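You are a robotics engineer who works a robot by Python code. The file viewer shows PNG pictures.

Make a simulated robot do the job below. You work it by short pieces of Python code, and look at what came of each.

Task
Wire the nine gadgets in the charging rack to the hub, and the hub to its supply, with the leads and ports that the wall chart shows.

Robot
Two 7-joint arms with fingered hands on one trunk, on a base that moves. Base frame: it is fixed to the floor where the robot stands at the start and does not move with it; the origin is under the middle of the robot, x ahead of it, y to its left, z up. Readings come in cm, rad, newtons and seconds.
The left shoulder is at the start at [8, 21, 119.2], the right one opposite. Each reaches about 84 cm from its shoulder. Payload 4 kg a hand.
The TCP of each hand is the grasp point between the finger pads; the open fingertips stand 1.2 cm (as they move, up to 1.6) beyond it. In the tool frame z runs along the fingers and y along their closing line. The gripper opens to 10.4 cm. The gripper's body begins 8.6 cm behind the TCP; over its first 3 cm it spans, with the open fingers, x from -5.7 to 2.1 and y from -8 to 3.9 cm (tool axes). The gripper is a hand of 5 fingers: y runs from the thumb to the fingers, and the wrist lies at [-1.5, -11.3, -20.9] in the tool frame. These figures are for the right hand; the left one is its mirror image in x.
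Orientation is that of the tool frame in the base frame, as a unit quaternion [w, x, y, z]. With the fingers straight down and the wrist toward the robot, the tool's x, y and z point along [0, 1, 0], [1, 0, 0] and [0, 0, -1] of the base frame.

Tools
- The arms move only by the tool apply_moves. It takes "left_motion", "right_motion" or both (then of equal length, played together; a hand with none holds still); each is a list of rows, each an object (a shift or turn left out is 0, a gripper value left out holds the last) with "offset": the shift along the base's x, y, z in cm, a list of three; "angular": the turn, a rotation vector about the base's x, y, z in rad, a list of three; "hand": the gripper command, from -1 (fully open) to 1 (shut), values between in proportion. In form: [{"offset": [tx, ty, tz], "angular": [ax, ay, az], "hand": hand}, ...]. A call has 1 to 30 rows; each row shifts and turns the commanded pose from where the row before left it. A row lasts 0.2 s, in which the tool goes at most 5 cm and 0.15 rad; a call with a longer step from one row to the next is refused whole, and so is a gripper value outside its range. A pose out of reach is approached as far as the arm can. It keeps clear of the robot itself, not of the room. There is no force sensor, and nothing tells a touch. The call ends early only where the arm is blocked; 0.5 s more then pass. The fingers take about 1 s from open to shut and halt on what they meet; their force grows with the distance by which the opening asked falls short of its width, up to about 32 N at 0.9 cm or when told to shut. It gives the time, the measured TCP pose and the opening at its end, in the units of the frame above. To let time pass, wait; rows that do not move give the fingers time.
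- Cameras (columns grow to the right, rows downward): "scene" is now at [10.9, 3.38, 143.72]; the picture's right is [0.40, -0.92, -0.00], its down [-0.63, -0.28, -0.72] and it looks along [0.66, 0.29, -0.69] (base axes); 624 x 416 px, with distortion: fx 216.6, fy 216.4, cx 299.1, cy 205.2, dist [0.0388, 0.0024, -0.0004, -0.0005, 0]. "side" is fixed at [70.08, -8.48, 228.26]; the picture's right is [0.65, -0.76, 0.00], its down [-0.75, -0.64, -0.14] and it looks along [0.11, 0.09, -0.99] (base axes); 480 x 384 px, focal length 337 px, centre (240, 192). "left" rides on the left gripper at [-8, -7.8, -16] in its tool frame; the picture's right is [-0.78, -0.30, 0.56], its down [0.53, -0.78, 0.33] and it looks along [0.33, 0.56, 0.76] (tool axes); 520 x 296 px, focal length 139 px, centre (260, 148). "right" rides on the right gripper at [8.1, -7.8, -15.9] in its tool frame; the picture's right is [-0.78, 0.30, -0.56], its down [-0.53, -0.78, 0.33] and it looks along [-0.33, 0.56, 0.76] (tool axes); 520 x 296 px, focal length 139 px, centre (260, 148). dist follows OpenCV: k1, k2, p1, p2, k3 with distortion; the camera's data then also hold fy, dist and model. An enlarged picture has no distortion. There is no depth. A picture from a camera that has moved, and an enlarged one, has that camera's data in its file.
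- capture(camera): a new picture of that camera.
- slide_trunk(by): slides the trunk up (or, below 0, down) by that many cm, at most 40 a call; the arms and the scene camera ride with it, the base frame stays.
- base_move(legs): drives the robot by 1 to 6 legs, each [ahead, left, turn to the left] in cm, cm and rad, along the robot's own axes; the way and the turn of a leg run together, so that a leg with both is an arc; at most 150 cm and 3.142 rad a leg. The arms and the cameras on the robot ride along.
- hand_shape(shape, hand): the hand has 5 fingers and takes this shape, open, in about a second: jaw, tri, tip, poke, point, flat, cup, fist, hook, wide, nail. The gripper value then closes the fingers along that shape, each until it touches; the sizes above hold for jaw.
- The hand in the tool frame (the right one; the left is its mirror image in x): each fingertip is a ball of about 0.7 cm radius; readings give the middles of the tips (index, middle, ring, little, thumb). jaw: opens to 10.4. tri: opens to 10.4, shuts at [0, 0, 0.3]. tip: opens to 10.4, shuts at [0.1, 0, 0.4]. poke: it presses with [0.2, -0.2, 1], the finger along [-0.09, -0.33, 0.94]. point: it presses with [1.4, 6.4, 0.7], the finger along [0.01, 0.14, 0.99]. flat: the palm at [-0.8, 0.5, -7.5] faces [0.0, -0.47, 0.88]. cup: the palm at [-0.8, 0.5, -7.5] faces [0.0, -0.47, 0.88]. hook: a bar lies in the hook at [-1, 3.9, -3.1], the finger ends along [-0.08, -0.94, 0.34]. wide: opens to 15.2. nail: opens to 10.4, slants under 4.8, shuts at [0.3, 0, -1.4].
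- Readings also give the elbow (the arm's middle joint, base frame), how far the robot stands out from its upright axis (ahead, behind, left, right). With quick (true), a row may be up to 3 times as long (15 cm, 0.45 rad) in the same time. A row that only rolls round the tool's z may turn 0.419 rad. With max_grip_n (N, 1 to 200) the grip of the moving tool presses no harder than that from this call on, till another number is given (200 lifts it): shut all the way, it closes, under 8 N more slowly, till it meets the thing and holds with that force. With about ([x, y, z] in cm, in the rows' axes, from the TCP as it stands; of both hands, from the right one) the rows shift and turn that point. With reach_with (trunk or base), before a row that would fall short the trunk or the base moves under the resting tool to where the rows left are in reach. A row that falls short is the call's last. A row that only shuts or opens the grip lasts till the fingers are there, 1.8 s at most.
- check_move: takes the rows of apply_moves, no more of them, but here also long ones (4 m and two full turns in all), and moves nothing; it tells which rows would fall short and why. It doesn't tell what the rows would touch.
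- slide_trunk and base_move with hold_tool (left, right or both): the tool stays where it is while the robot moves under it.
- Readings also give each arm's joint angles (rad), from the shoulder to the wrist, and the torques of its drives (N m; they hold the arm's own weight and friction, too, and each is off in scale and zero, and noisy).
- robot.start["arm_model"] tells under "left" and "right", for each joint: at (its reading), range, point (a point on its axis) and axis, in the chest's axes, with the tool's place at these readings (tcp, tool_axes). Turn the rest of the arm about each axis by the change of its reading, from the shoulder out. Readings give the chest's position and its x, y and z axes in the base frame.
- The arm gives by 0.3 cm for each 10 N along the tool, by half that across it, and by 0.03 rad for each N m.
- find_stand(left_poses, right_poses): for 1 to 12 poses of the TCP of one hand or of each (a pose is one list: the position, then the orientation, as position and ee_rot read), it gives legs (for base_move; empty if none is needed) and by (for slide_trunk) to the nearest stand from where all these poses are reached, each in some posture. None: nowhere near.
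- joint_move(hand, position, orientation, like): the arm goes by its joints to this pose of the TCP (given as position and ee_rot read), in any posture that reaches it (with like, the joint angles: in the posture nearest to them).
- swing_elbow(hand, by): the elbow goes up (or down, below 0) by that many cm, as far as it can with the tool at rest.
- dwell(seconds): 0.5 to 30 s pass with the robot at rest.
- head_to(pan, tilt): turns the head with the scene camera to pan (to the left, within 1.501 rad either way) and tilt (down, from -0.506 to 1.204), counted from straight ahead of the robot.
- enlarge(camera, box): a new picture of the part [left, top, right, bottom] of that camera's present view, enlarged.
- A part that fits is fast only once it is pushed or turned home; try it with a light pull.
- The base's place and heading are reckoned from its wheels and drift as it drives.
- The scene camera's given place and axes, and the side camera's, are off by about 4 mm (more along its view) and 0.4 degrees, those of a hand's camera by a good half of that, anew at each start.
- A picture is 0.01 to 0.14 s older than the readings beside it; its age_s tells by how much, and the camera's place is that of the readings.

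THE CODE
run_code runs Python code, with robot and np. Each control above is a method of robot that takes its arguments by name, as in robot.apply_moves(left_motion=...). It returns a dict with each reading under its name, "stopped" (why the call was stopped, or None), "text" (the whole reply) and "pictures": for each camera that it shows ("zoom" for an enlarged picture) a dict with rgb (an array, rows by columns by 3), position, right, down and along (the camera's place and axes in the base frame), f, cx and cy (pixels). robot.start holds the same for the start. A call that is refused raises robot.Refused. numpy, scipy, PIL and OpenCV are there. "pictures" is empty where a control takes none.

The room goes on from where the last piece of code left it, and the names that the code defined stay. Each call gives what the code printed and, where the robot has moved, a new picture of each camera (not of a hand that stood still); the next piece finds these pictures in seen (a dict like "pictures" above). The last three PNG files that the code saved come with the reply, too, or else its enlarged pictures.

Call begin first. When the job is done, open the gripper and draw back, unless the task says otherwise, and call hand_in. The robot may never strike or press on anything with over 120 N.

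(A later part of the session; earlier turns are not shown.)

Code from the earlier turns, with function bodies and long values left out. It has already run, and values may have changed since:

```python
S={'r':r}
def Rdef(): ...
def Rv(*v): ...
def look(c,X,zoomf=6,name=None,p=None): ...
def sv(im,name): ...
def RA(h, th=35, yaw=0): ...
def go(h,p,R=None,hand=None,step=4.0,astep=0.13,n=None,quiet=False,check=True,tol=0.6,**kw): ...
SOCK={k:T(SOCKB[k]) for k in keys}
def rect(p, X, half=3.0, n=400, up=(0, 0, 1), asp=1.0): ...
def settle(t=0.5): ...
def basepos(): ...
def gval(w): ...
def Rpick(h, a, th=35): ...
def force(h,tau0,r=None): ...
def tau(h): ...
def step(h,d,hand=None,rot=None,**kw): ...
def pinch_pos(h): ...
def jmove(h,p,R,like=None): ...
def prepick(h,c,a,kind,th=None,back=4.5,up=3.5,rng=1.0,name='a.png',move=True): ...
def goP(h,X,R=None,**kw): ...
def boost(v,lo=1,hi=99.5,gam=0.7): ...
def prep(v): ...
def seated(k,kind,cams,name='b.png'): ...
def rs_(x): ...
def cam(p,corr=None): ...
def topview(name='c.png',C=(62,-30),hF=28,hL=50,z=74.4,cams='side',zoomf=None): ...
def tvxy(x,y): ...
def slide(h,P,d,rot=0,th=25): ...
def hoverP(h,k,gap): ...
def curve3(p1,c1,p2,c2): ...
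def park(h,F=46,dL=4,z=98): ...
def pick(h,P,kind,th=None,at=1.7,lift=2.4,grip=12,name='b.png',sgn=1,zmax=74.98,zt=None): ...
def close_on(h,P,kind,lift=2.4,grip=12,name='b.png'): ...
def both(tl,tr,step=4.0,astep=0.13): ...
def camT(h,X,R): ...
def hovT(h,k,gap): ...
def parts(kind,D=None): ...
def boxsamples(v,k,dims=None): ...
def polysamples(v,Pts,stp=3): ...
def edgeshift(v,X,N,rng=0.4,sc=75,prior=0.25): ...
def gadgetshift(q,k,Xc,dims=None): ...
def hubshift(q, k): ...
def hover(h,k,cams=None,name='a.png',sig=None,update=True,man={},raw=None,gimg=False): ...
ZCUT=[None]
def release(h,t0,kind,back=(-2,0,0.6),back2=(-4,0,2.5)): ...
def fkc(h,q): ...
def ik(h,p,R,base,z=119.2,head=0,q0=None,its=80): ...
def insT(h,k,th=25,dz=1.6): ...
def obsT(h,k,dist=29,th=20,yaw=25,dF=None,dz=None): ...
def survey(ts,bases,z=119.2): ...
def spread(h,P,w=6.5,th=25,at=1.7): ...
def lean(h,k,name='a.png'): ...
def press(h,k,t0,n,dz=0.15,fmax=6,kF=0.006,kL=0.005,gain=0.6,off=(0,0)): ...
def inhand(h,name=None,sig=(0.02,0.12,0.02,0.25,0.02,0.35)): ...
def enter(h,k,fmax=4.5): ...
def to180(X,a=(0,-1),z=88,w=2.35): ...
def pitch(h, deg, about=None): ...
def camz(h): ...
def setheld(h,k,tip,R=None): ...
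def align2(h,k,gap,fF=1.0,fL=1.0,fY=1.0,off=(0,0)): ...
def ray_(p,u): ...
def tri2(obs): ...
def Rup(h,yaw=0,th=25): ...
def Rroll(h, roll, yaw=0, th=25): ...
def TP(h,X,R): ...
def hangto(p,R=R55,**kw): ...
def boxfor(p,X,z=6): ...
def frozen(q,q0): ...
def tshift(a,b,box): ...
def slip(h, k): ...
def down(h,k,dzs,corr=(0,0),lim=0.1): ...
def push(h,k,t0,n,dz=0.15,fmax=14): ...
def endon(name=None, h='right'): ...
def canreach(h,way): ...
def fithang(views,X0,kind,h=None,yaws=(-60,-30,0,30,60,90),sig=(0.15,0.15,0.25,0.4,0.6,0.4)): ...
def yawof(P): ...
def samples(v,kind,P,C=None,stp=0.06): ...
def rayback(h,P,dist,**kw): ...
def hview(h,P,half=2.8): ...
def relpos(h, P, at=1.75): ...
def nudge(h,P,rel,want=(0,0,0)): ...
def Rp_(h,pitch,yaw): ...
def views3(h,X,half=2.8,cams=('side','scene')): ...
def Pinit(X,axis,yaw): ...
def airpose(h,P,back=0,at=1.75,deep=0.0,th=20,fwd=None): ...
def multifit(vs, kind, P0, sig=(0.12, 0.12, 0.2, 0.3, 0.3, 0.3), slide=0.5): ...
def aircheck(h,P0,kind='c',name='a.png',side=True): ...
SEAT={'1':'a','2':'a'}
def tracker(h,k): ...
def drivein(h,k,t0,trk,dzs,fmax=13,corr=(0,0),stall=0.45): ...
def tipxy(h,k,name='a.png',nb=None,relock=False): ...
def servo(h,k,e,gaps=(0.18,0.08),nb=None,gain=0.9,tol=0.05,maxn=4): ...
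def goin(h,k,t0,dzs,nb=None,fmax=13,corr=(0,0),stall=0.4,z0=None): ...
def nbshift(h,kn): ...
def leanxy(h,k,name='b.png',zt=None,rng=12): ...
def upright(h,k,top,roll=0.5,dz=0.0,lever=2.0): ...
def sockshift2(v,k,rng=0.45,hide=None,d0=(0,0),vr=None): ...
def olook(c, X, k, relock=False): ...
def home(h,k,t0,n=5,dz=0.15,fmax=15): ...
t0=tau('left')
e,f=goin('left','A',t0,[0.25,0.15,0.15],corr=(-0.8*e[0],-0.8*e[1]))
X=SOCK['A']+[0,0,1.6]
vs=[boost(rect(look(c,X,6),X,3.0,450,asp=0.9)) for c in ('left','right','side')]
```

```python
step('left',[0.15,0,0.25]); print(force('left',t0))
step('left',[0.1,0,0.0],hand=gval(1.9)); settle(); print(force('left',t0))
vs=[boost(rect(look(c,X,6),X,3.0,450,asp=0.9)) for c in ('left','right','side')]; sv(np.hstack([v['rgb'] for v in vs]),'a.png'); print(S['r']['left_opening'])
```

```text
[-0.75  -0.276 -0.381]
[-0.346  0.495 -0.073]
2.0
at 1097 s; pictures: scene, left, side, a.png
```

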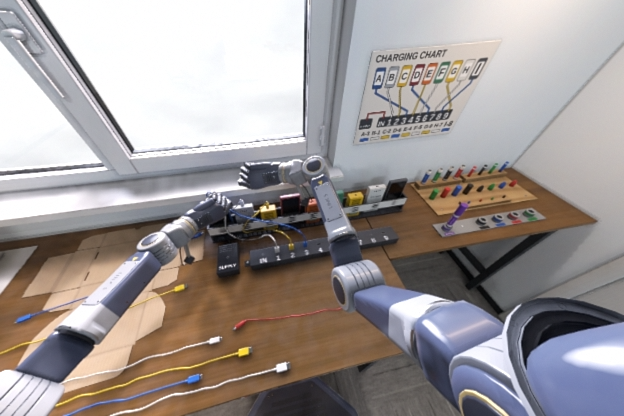

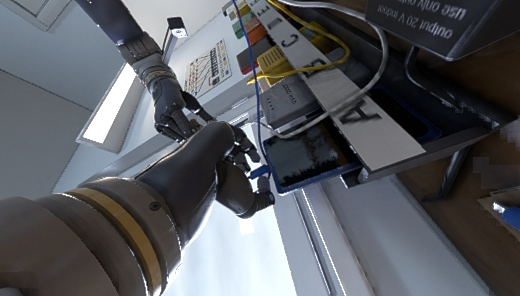

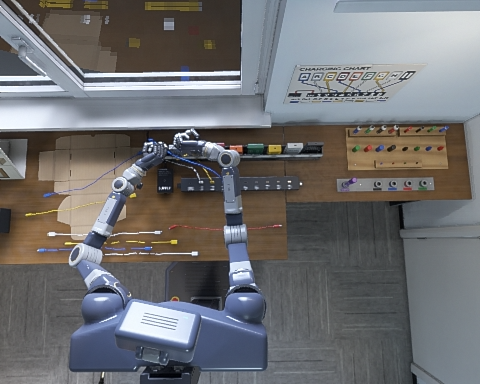

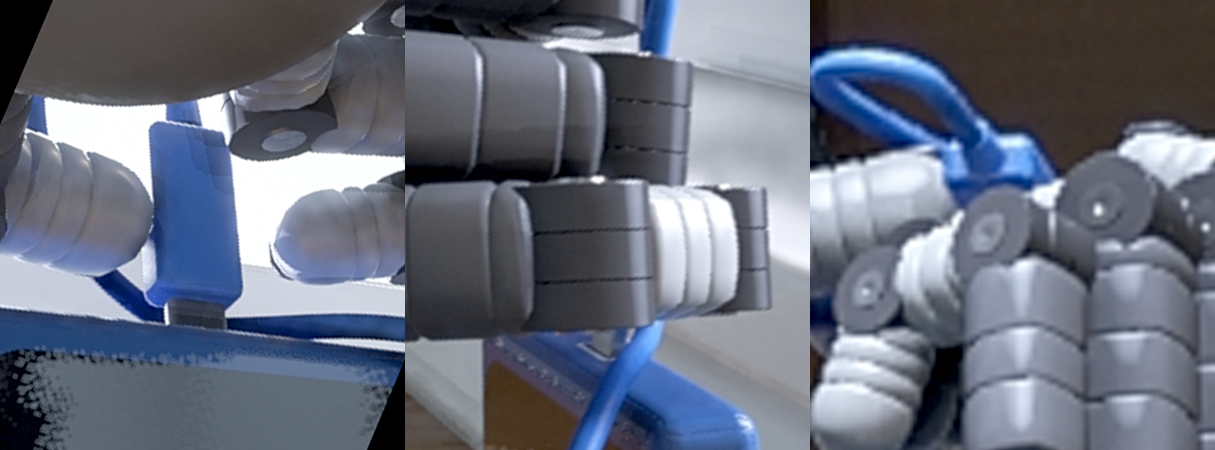

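```python
step('left',[0.22,0.25,0.2],hand=gval(1.55),n=2)
step('left',[0,0,0],hand=1.0,max_grip_n=3); print(S['r']['left_opening'],force('left',t0))
step('left',[0,0,0],hand=1.0,max_grip_n=10)
def tri_view(h,k,name='a.png'):
    o='left' if h=='right' else 'right'; X=SOCK[k]+[0,0,1.6]
    vs=[boost(rect(look(h,X,6),X,3.0,450,asp=0.9)),boost(rect(olook(o,X,k)[0],X,3.0,450,asp=0.9)),boost(rect(look('side',X,6),X,3.0,450,asp=0.9))]
    ims=[v['rgb'].copy() for v in vs]
    for im in ims[:2]:
        for y in range(0,450,10): im[y:y+3,202]=(0,255,0)
    sv(np.hstack(ims),name)
tri_view('left','A','a.png')
step('left',[-0.35,0,-0.08],n=2); settle(); print(S['r']['left_opening'],force('left',t0))
tri_view('left','A','b.png')
```

```text
0.87 [-0.713  0.355 -0.211]
0.71 [ 1.819 -0.121  2.067]
at 1101 s; pictures: scene, left, side, a.png, b.png
```

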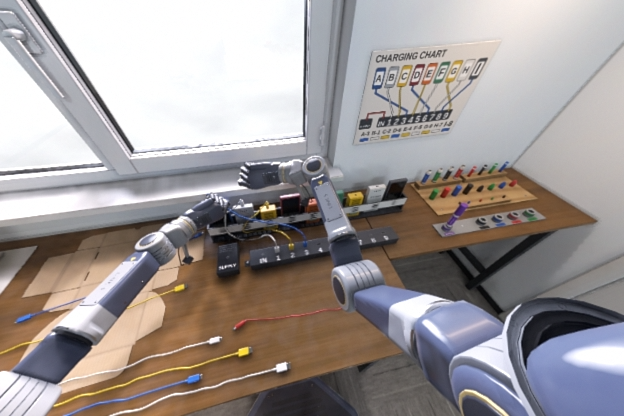

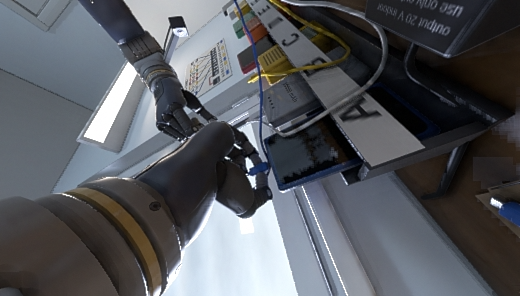

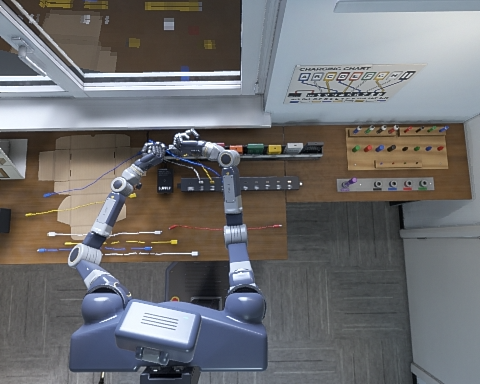

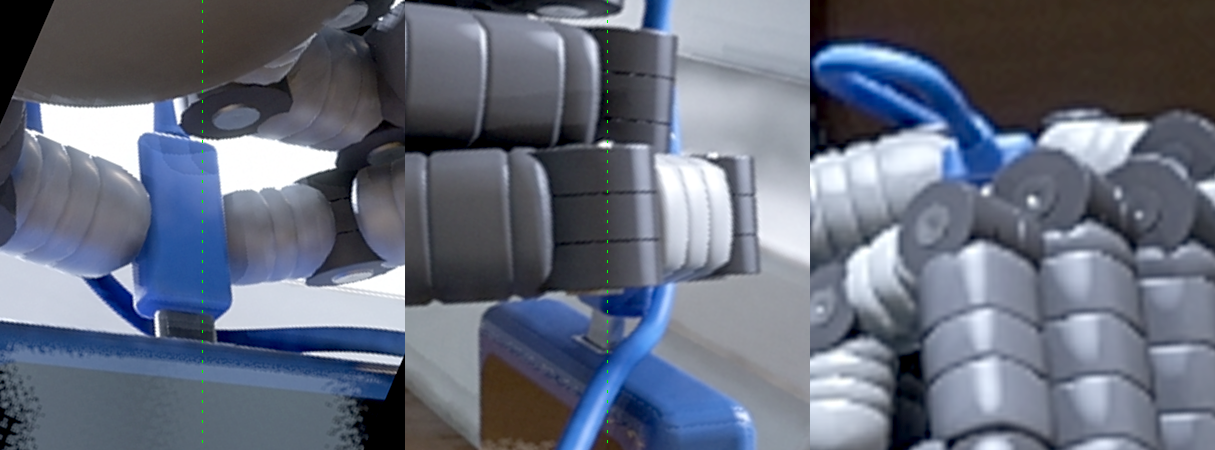

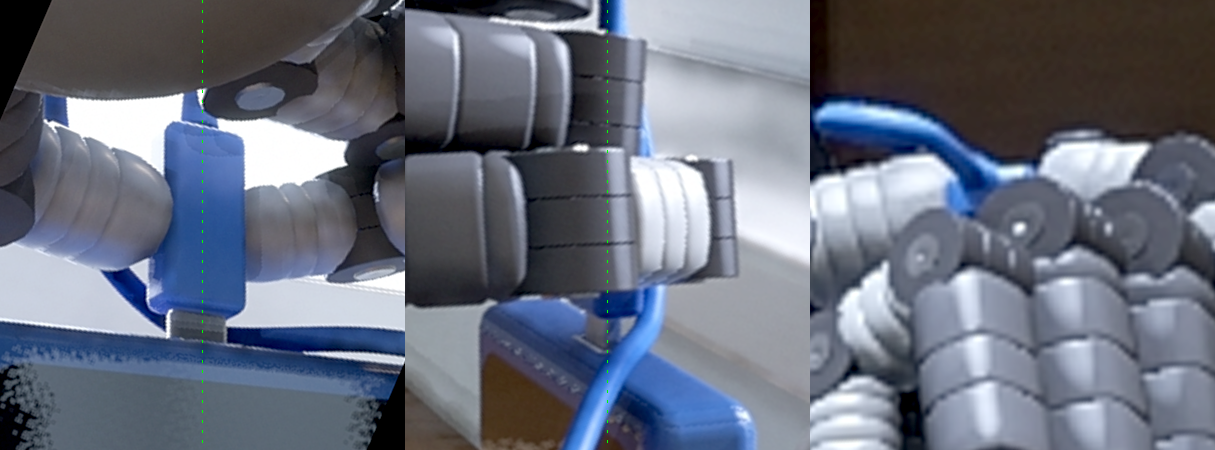

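```python
step('left',[-0.08,0,-0.1],hand=1.0,max_grip_n=20)
def home(h,k,t0,n=5,dz=0.15,fmax=15,back=(0,0)):
    ZCUT[0]=None; o='left' if h=='right' else 'right'; ims=[]; ims2=[]
    for i in range(n):
        step(h,[back[0],back[1],-dz]); f=force(h,t0); print(f'  f {f.round(1)} pinch {(pinch_pos(h)-SOCK[k]).round(2)} open',S['r'][h+'_opening'])
        X=SOCK[k]+[0,0,1.4]; q,_=olook(o,X,k); ims.append(boost(rect(q,X,2.2,300,asp=0.7))['rgb']); ims2.append(boost(rect(look(h,X,6),X,2.2,300,asp=0.7))['rgb'])
        if f[2]>fmax or S['r'][h+'_opening']<0.3: break
    sv(np.vstack([np.hstack(ims),np.hstack(ims2)]),'a.png')
home('left','A',t0,n=4,fmax=12,back=(-0.03,0))
```

```text
f [ 0.7 -0.7  5.1] pinch [ 0.22 -0.13  1.67] open 0.65
  f [-0.2 -0.3  6.7] pinch [ 0.1  -0.09  1.68] open 0.65
  f [-1.  -0.   8.6] pinch [ 0.11 -0.15  1.5 ] open 0.64
  f [ 0.5 -1.4  8.6] pinch [ 0.14 -0.14  1.45] open 0.64
at 1103 s; pictures: scene, left, side, a.png
```

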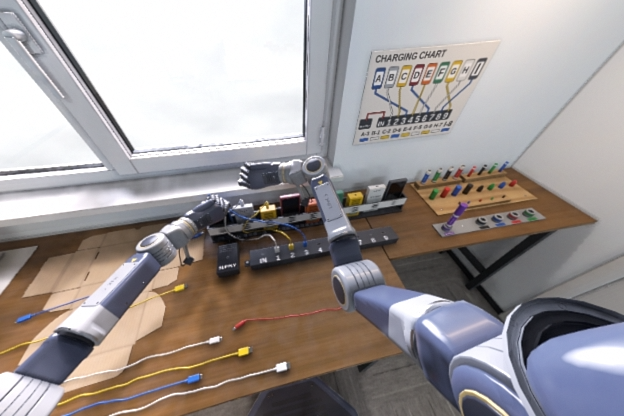

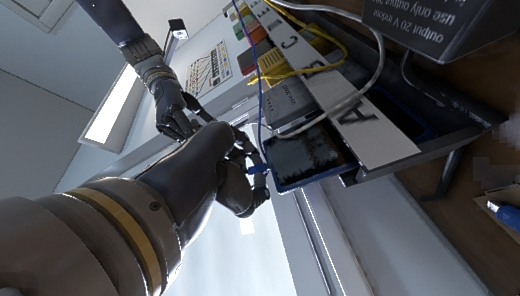

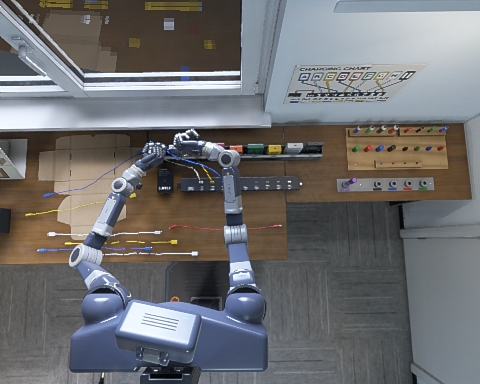

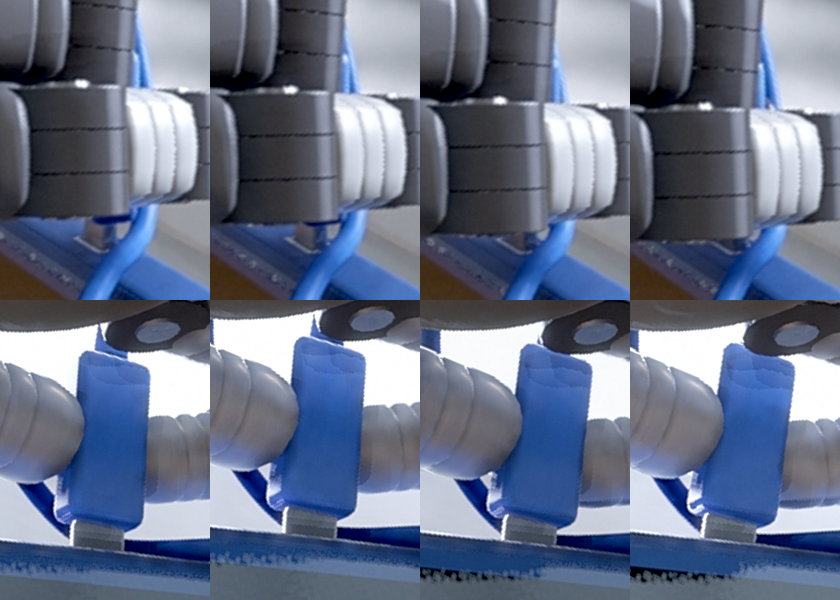

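```python
step('left',[-0.03,0.2,0.0],n=2); print(force('left',t0))
home('left','A',t0,n=4,fmax=13,back=(-0.01,0.02))
```

```text
[ 1.846 -2.898  9.392]
  f [ 0.5 -2.6 10.7] pinch [-0.08 -0.11  1.52] open 0.64
  f [-1.2 -2.6 11.7] pinch [-0.11 -0.17  1.26] open 0.64
  f [-0.9 -2.3  8.8] pinch [-0.18 -0.12  1.1 ] open 0.59
  f [-1.9 -1.4 10. ] pinch [-0.18 -0.13  1.09] open 0.59
at 1105 s; pictures: scene, left, side, a.png
```

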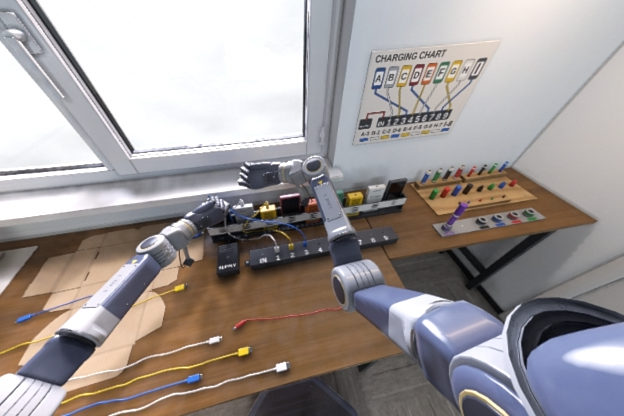

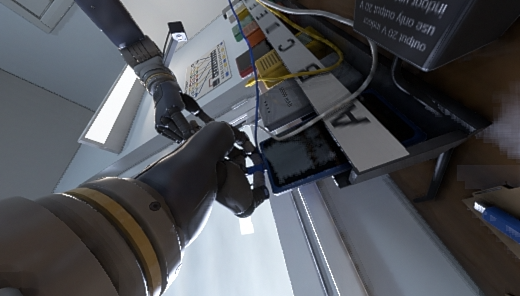

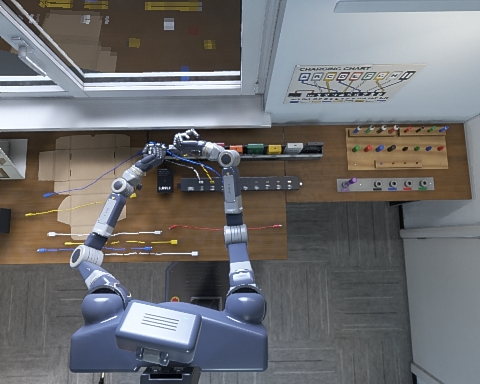

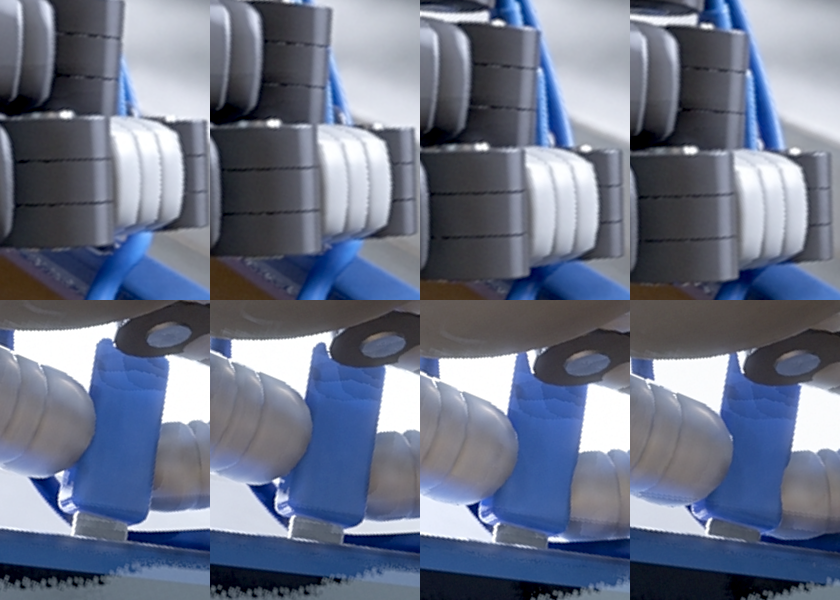

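```python
for i in range(5):
    f=force('left',t0)
    if f[2]<3: break
    step('left',[0.04,-0.04,0.25])
print(force('left',t0),pinch_pos('left')-SOCK['A'])
step('left',[0,0,0],hand=gval(1.8)); d=SOCK['A']+[0.22,-0.1,1.95]-pinch_pos('left'); step('left',d,n=2); settle()
tri_view('left','A','a.png'); print(pinch_pos('left')-SOCK['A'])
```

```text
[-0.604 -1.395  0.881] [ 0.062 -0.159  1.161]
[0.35  0.085 2.053]
at 1110 s; pictures: scene, left, side, a.png
```

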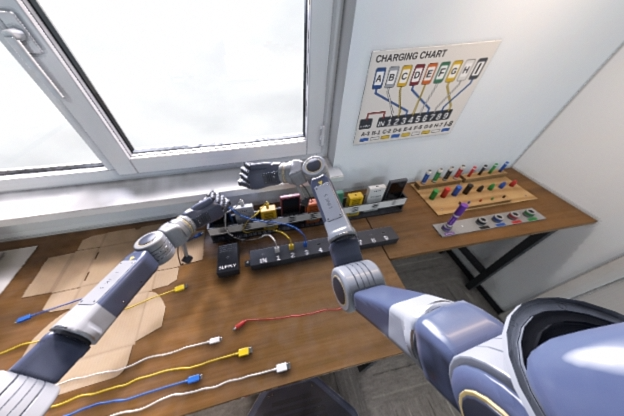

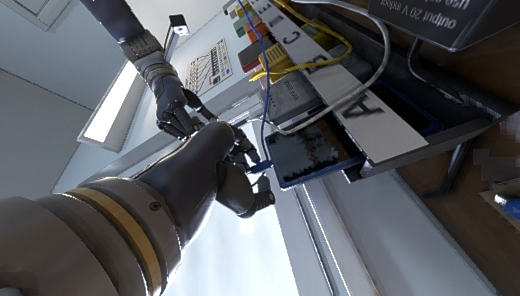

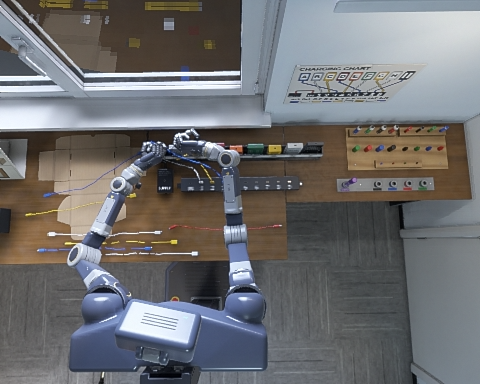

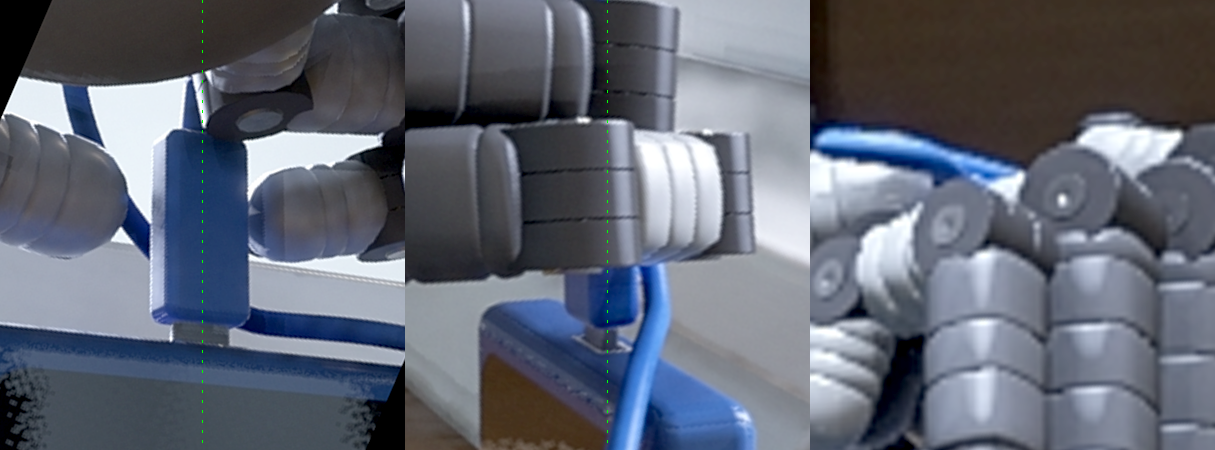

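```python
step('left',[-0.22,-0.17,0],n=2)
step('left',[0,0,0],hand=1.0,max_grip_n=3); print(S['r']['left_opening'],force('left',t0))
step('left',[0,0,0],hand=1.0,max_grip_n=20); t0=tau('left')
tri_view('left','A','b.png')
home('left','A',t0,n=7,dz=0.16,fmax=13,back=(-0.015,0.015))
```

```text
0.95 [ 1.002 -0.269 -0.843]
  f [-2.3  0.8  2.2] pinch [-0.04 -0.11  2.  ] open 0.69
  f [-1.  -0.5  4.9] pinch [-0.03 -0.1   1.96] open 0.69
  f [-1.6 -0.2  6.8] pinch [ 0.02 -0.06  1.88] open 0.68
  f [-1.  -1.   7.6] pinch [ 0.09 -0.18  1.85] open 0.68
  f [-1.3 -0.8  9.5] pinch [-0.05 -0.26  1.84] open 0.68
  f [-0.5 -1.7 10.9] pinch [ 0.03 -0.23  1.71] open 0.64
  f [ 0.7 -2.   9.4] pinch [-0.11 -0.24  1.36] open 0.64
at 1116 s; pictures: scene, left, side, b.png, a.png
```

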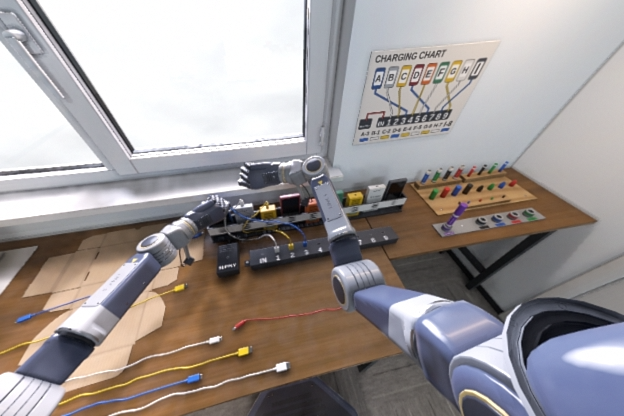

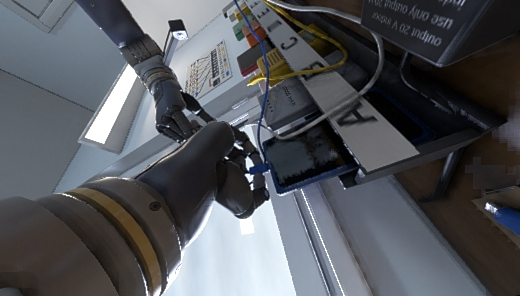

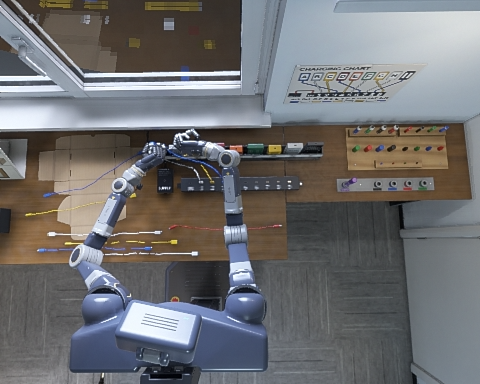

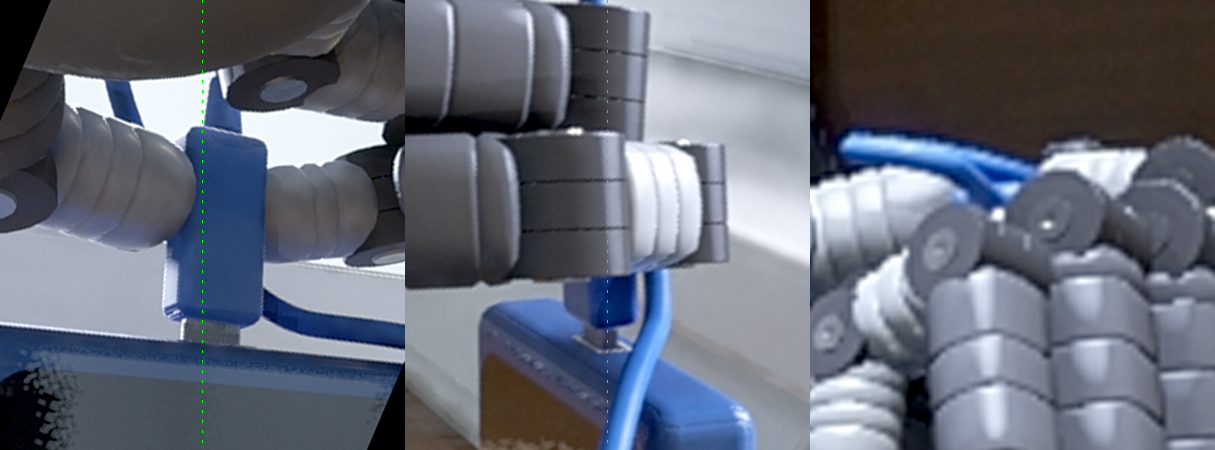

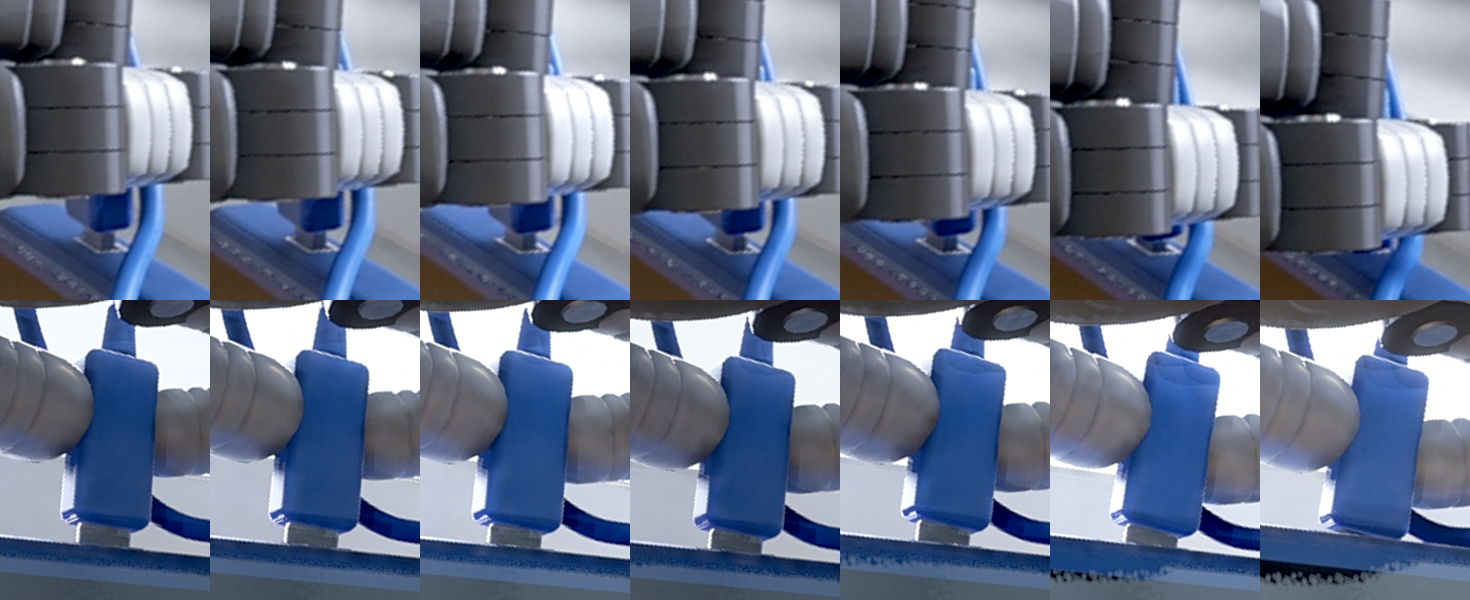

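```python
home('left','A',t0,n=3,dz=0.16,fmax=13,back=(0,0.06))
release('left',t0,'c',back=(-2,0.0,0.5),back2=(-4,1,2.5)); SEAT['A']='c'
seated('A','c',['left','right'],name='b.png')
```

```text
f [ 1.7 -2.1 11.8] pinch [-0.18 -0.27  1.37] open 0.63
  f [-0.2 -1.3 12.4] pinch [-0.16 -0.26  1.32] open 0.63
  f [ 2.1 -2.3 10.9] pinch [-0.16 -0.03  1.02] open 0.61
at 1121 s; pictures: scene, left, side, a.png, b.png
```

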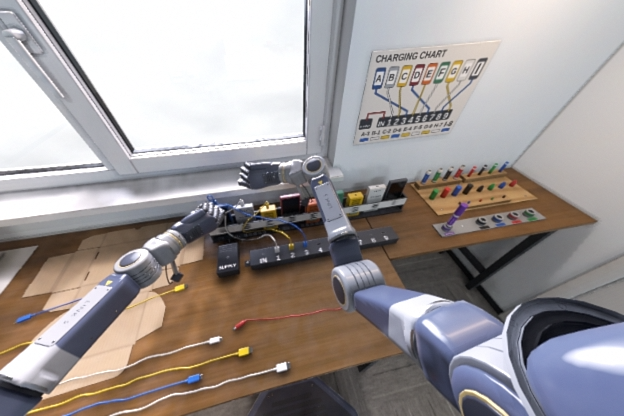

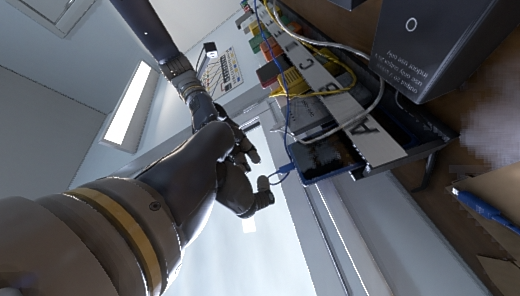

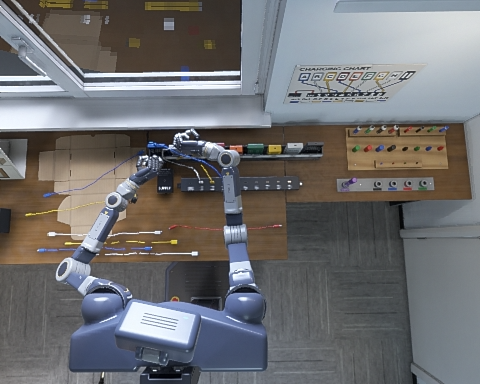

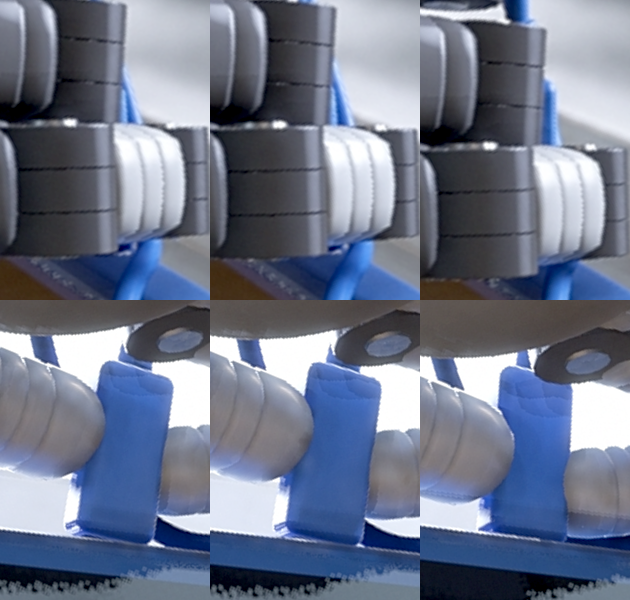

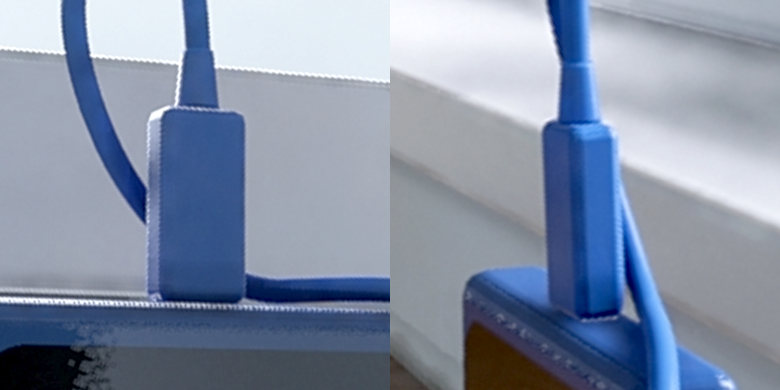

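```python
step('left',[-5,4,5]); step('right',[-8,-8,3])
def jpark(h,F=46,dL=4,z=100):
    b,_=basepos(); s=1 if h=='left' else -1; R=Rv(0,0,-s*10)@Rv(0,-20,0)@Rdef(); p=np.array([b[0]+F,b[1]+s*(22+dL),z])
    q,e,m,el=ik(h,p,R,b,S['r']['chest position'][2],q0=[0.6,0.5,-0.5,1.8,0.6,-1.3,-0.3])
    try: jmove(h,p,R,like=q)
    except robot.Refused as ex: print('refused',str(ex)[:200]); go(h,p,R)
goP('right',[68,-52,103],RA('right',30,15),quiet=True); goP('left',[68,-8,103],RA('left',30,-15),quiet=True)
jpark('right'); jpark('left',dL=10); settle()
topview('c.png',(64,-35),26,42)
```

```text
right p [ 65.801 -58.205 100.04 ] err [-0.019 -0.152  0.04 ] rot err deg [-0.27   0.07  -0.118] open 1.68 q [ 0.887  0.367 -0.543  2.217  0.565 -1.536 -0.178]
refused it found no way there; nothing moved
left p [ 65.992   0.088 100.16 ] err [0.173 0.141 0.16 ] rot err deg [-0.2    0.093 -0.556] open 1.82 q [ 0.977  0.422 -0.339  2.101 -2.374  1.602  2.766]
at 1138 s; pictures: scene, right, left, side, c.png
```

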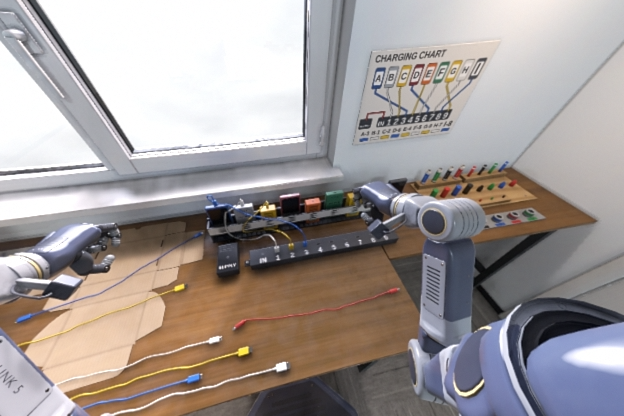

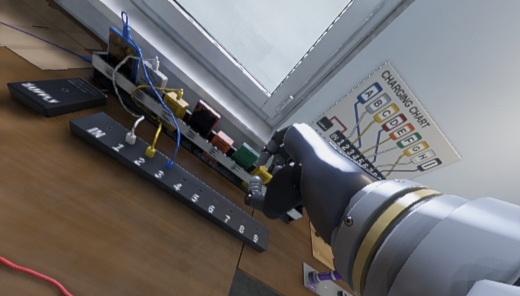

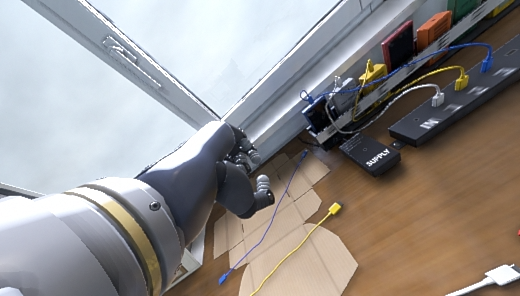

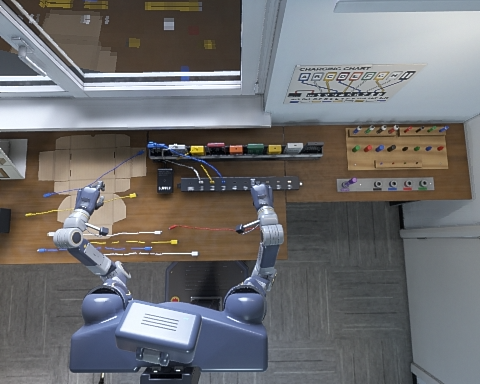

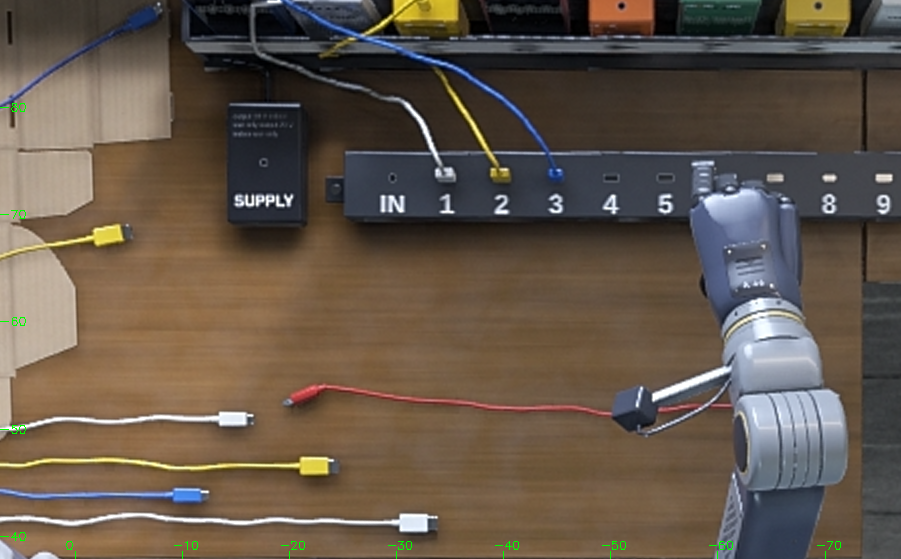

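```python
c=tvxy(305,394); print(c)
goP('right',[58,-32,90],Rpick('right',(-0.3,0.95),25),quiet=True)
P=prepick('right',c,(-0.5,0.87),'o',rng=1.5,back=3.5,up=4)
```

```text
[ 53.267 -21.467]
right p [ 54.691 -24.189  77.65 ] err [-0.114 -0.046 -0.043] rot err deg [-0.323  0.019  0.177] open 2.03 q [ 0.337 -0.024 -0.913  1.752  0.344 -1.065  0.117]
plug mid [ 53.22  -21.505  74.6  ] dir deg 112.7 [(137, 0.005, 0.99)]
at 1142 s; pictures: scene, right, side, a.png
```

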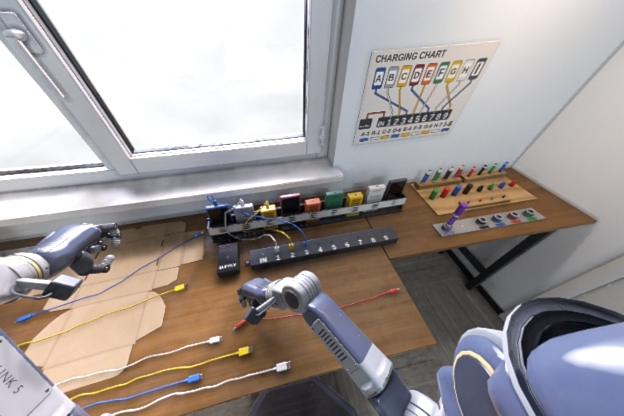

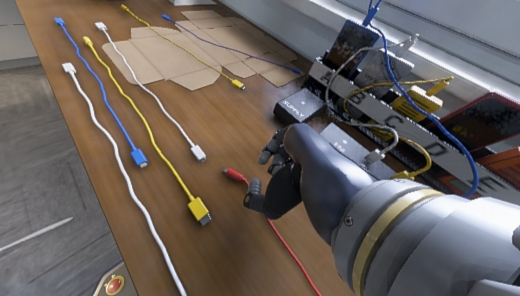

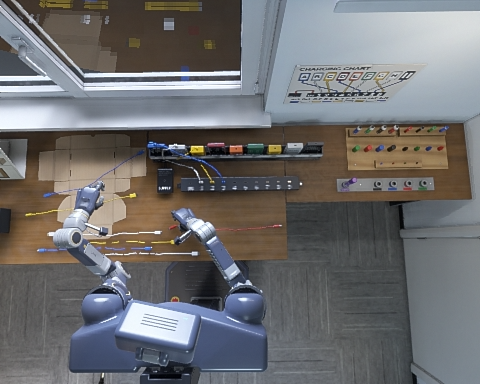

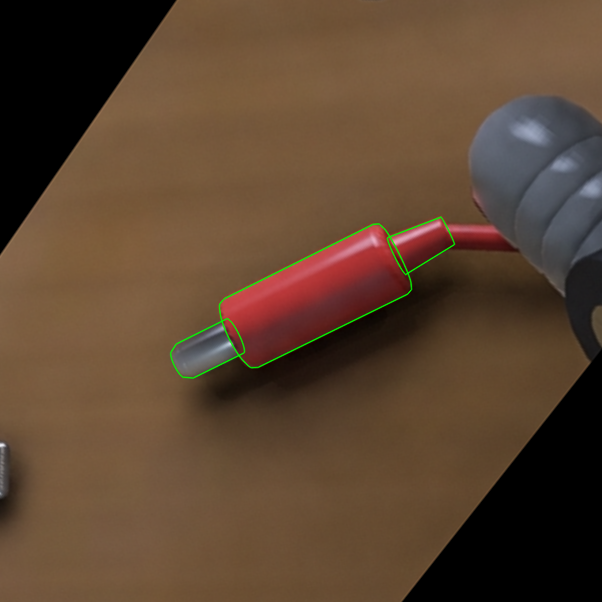

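```python
go('left',[70,4,97],Rv(0,0,-20)@RA('left',25),quiet=True)
go('left',*obsT('left','S',dF=-9,dist=29,dz=7.5,th=12))
ok=pick('right',P,'o',at=1.8,grip=10); assert ok
goP('right',[57,-24,87],quiet=True)
goP('right',[65,-22,89],RA('right',25,5),astep=0.14)
goP('right',[73.9,-18.3,84],RA('right',25,0),quiet=True); settle(); inhand('right')
go('right',*hovT('right','S',1.1)); settle()
r=hover('right','S')
```

```text
left p [77.89 -3.3  89.21] err [ 0.098  0.297 -0.021] rot err deg [ 0.628  0.063 -0.156] open 1.82 q [ 0.852  0.616 -0.391  0.988 -1.525  1.607  0.112]
touch at [ 53.602 -21.962  74.791] aim [ 53.413 -21.966  74.85 ] [-0.9 -0.   5.4]
opening 0.5 0.45 [0.38, 0.8, -1.27] [0.35, -1.16, -1.52]
right p [ 66.35  -21.911  88.38 ] err [-0.052 -0.033 -0.207] rot err deg [0.015 0.385 0.047] open 0.44 q [ 0.511  0.59  -1.698  1.77  -0.216 -0.644 -0.429]
inhand [(118, 0.89)] [ 0.106 -0.007 -0.22 ]
right p [ 75.724 -17.801  80.68 ] err [-0.174  0.136 -0.004] rot err deg [0.12  0.171 0.156] open 0.26 q [ 0.03   0.592 -1.258  1.187 -0.466 -0.4   -0.169]
  right ref score 0.86 shift cm [-0.038 -0.062]
  left ref score 0.87 shift cm [0.098 0.015]
  fit [(115, 0.95), (102, 0.96)] moved [ 0.369  0.179 -0.13 ] opening 0.26
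tip-sock [0.353 0.196 1.014]  lean of tip F -2.1 L -0.6 yaw -0.0
at 1164 s; pictures: scene, right, left, side, b.png, a.png
```

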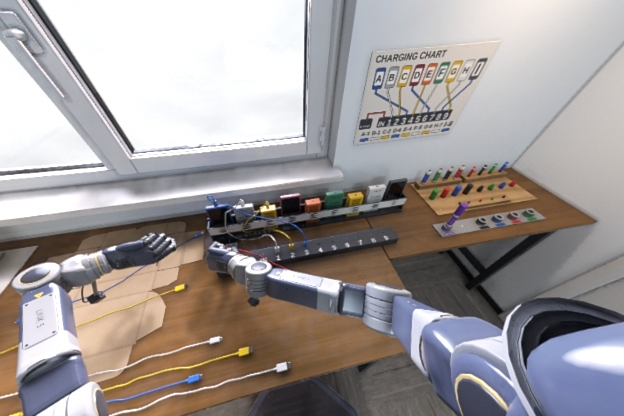

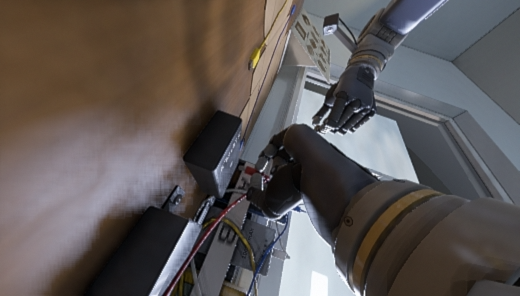

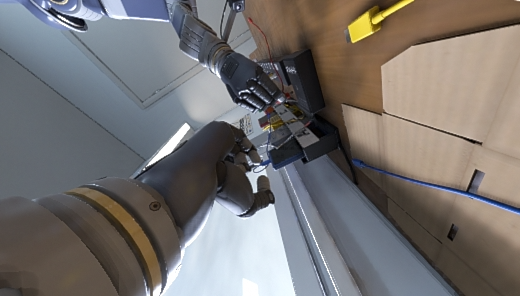

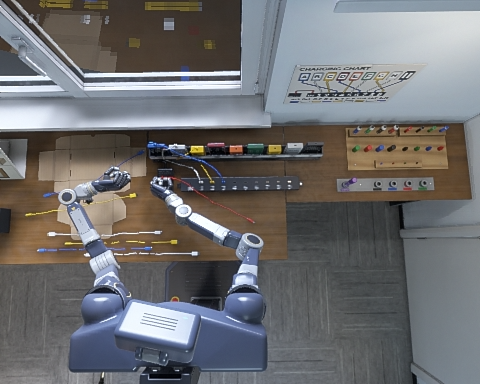

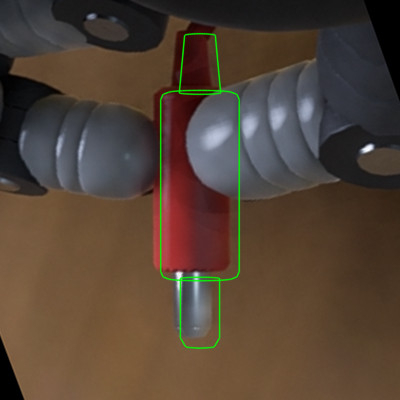

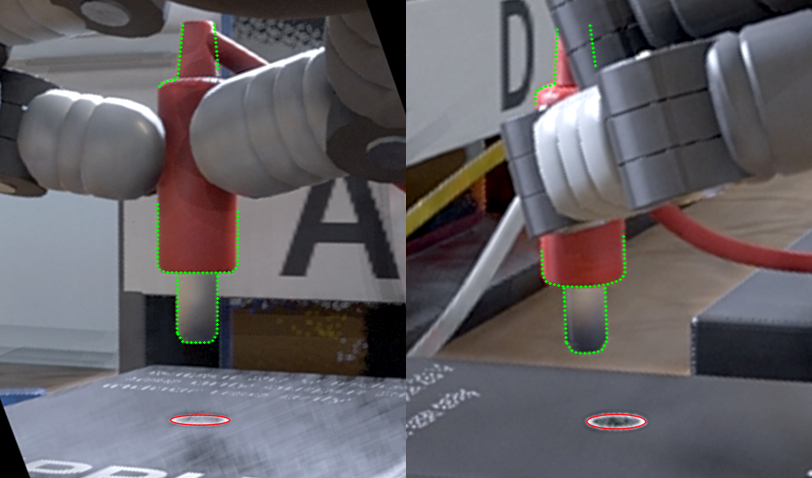

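```python
align2('right','S',0.4,fF=0.0,fL=0.0)
e=tipxy('right','S',lockrng=0.25)
e=servo('right','S',e,gaps=(0.18,),maxn=3,tol=0.07)
t0=tau('right')
e,f=goin('right','S',t0,[e[2]+0.12,0.15,0.15,0.15],corr=(-0.8*e[0],-0.8*e[1]),fmax=3.5)
```

```text
own lock 0.88 [-0.146  0.053]
  observer lock 0.83 [0.092 0.02 ]
tip offset F 0.139 L 0.070 gap own 0.42 obs 0.40 match 1.0 1.0
  own lock 0.77 [-0.028  0.026]
tip offset F 0.076 L -0.116 gap own 0.23 obs 0.22 match 0.82 1.0
  own lock 0.74 [0.062 0.119]
tip offset F 0.066 L -0.075 gap own 0.16 obs 0.15 match 0.88 1.0
  own lock 0.58 [ 0.075 -0.039]
tip offset F 0.003 L 0.076 gap own 0.10 obs 0.08 match 1.0 1.0
cmd -0.20 f [-2.3 -1.9  2.3] open 0.26   own lock 0.54 [-0.074 -0.148]
tip offset F 0.014 L -0.020 gap own -0.13 obs -0.09 match 0.83 1.0
cmd -0.35 f [-1.1 -0.8  3.2] open 0.31   own lock 0.57 [-0.029 -0.132]
tip offset F 0.031 L 0.004 gap own -0.23 obs -0.21 match 1.0 1.0
cmd -0.50 f [-2.6 -1.   4.4] open 0.2   own lock 0.55 [-0.025 -0.014]
tip offset F -0.002 L 0.024 gap own -0.29 obs -0.33 match 0.9 1.0
at 1168 s; pictures: scene, right, side, a.png, b.png
```

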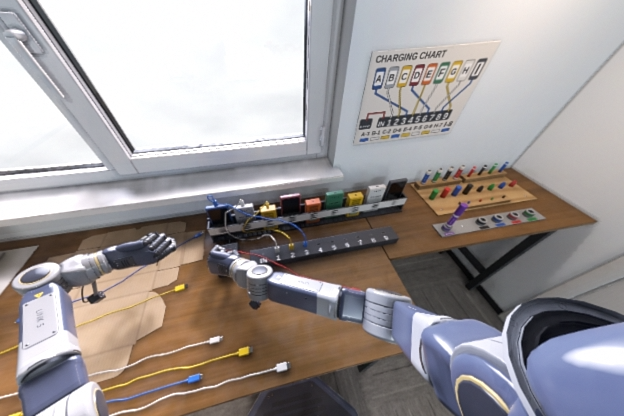

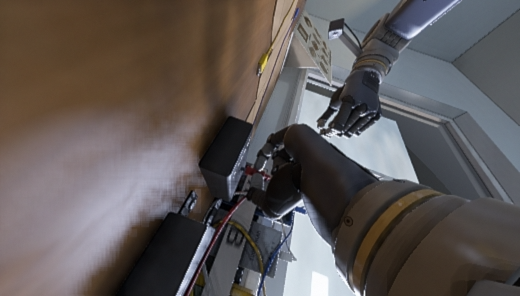

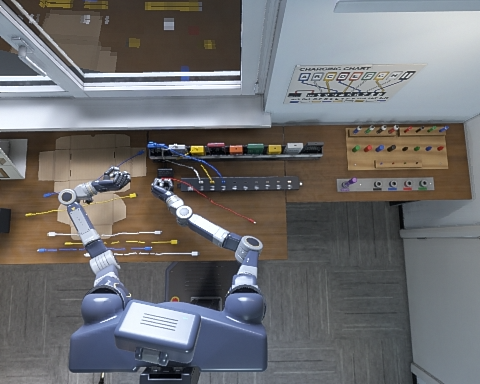

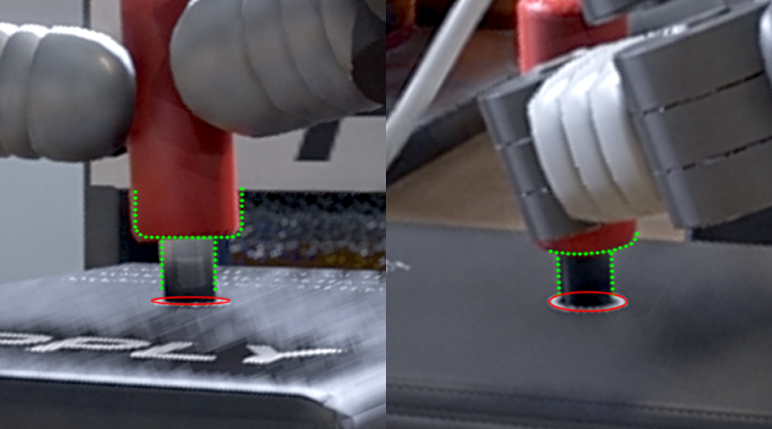

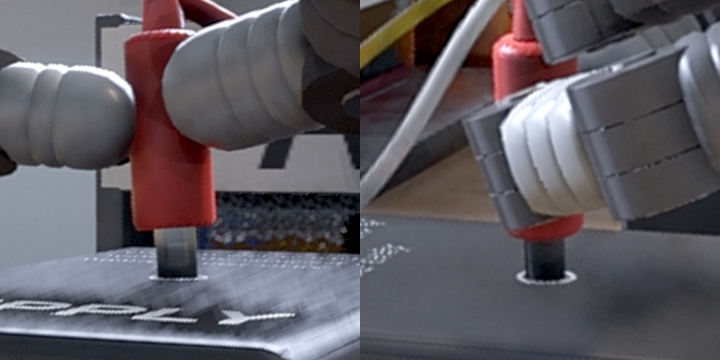

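```python
step('right',[-0.1,-0.14,-0.1],n=2); print(force('right',t0))
e=tipxy('right','S')
home('right','S',t0,n=2,fmax=6)
```

```text
[1.584 3.25  4.019]
  own lock 0.55 [-0.056 -0.054]
tip offset F -0.027 L 0.011 gap own -0.33 obs -0.33 match 0.94 1.0
  f [-0.7  1.   6.1] pinch [-0.47 -0.06  2.14] open 0.2
at 1170 s; pictures: scene, side, a.png
```

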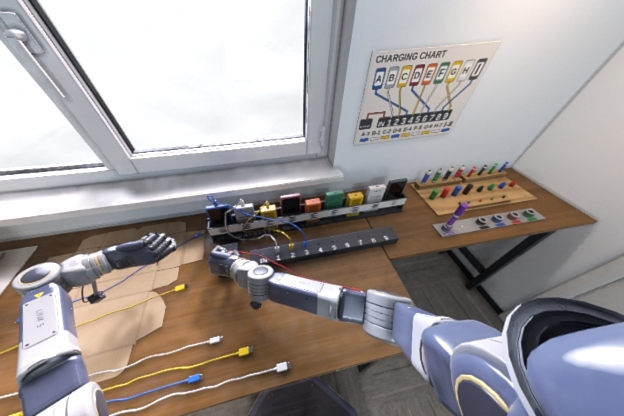

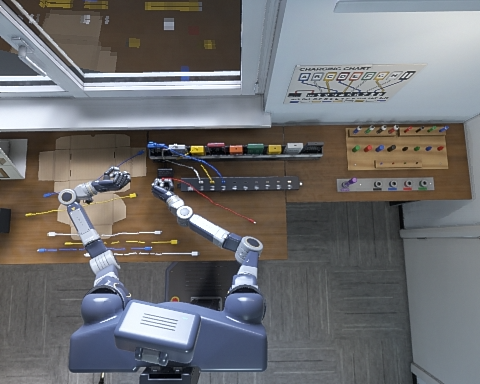

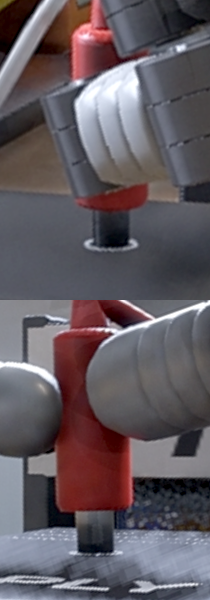

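```python
def unload(h,t0,lim=2.5,back=(0,0)):
    for i in range(7):
        f=force(h,t0)
        if f[2]<lim: break
        step(h,[back[0],back[1],0.2])
    return f
print(unload('right',t0))
step('right',[0,0,0],hand=gval(1.6)); step('right',[0.4,0,0.05],n=2); settle()
tri_view('right','S'); print(pinch_pos('right')-SOCK['S'],force('right',t0))
```

```text
[1.099 2.578 0.956]
[-0.118  0.044  2.523] [-0.761 -0.559  0.639]
at 1172 s; pictures: scene, right, side, a.png
```

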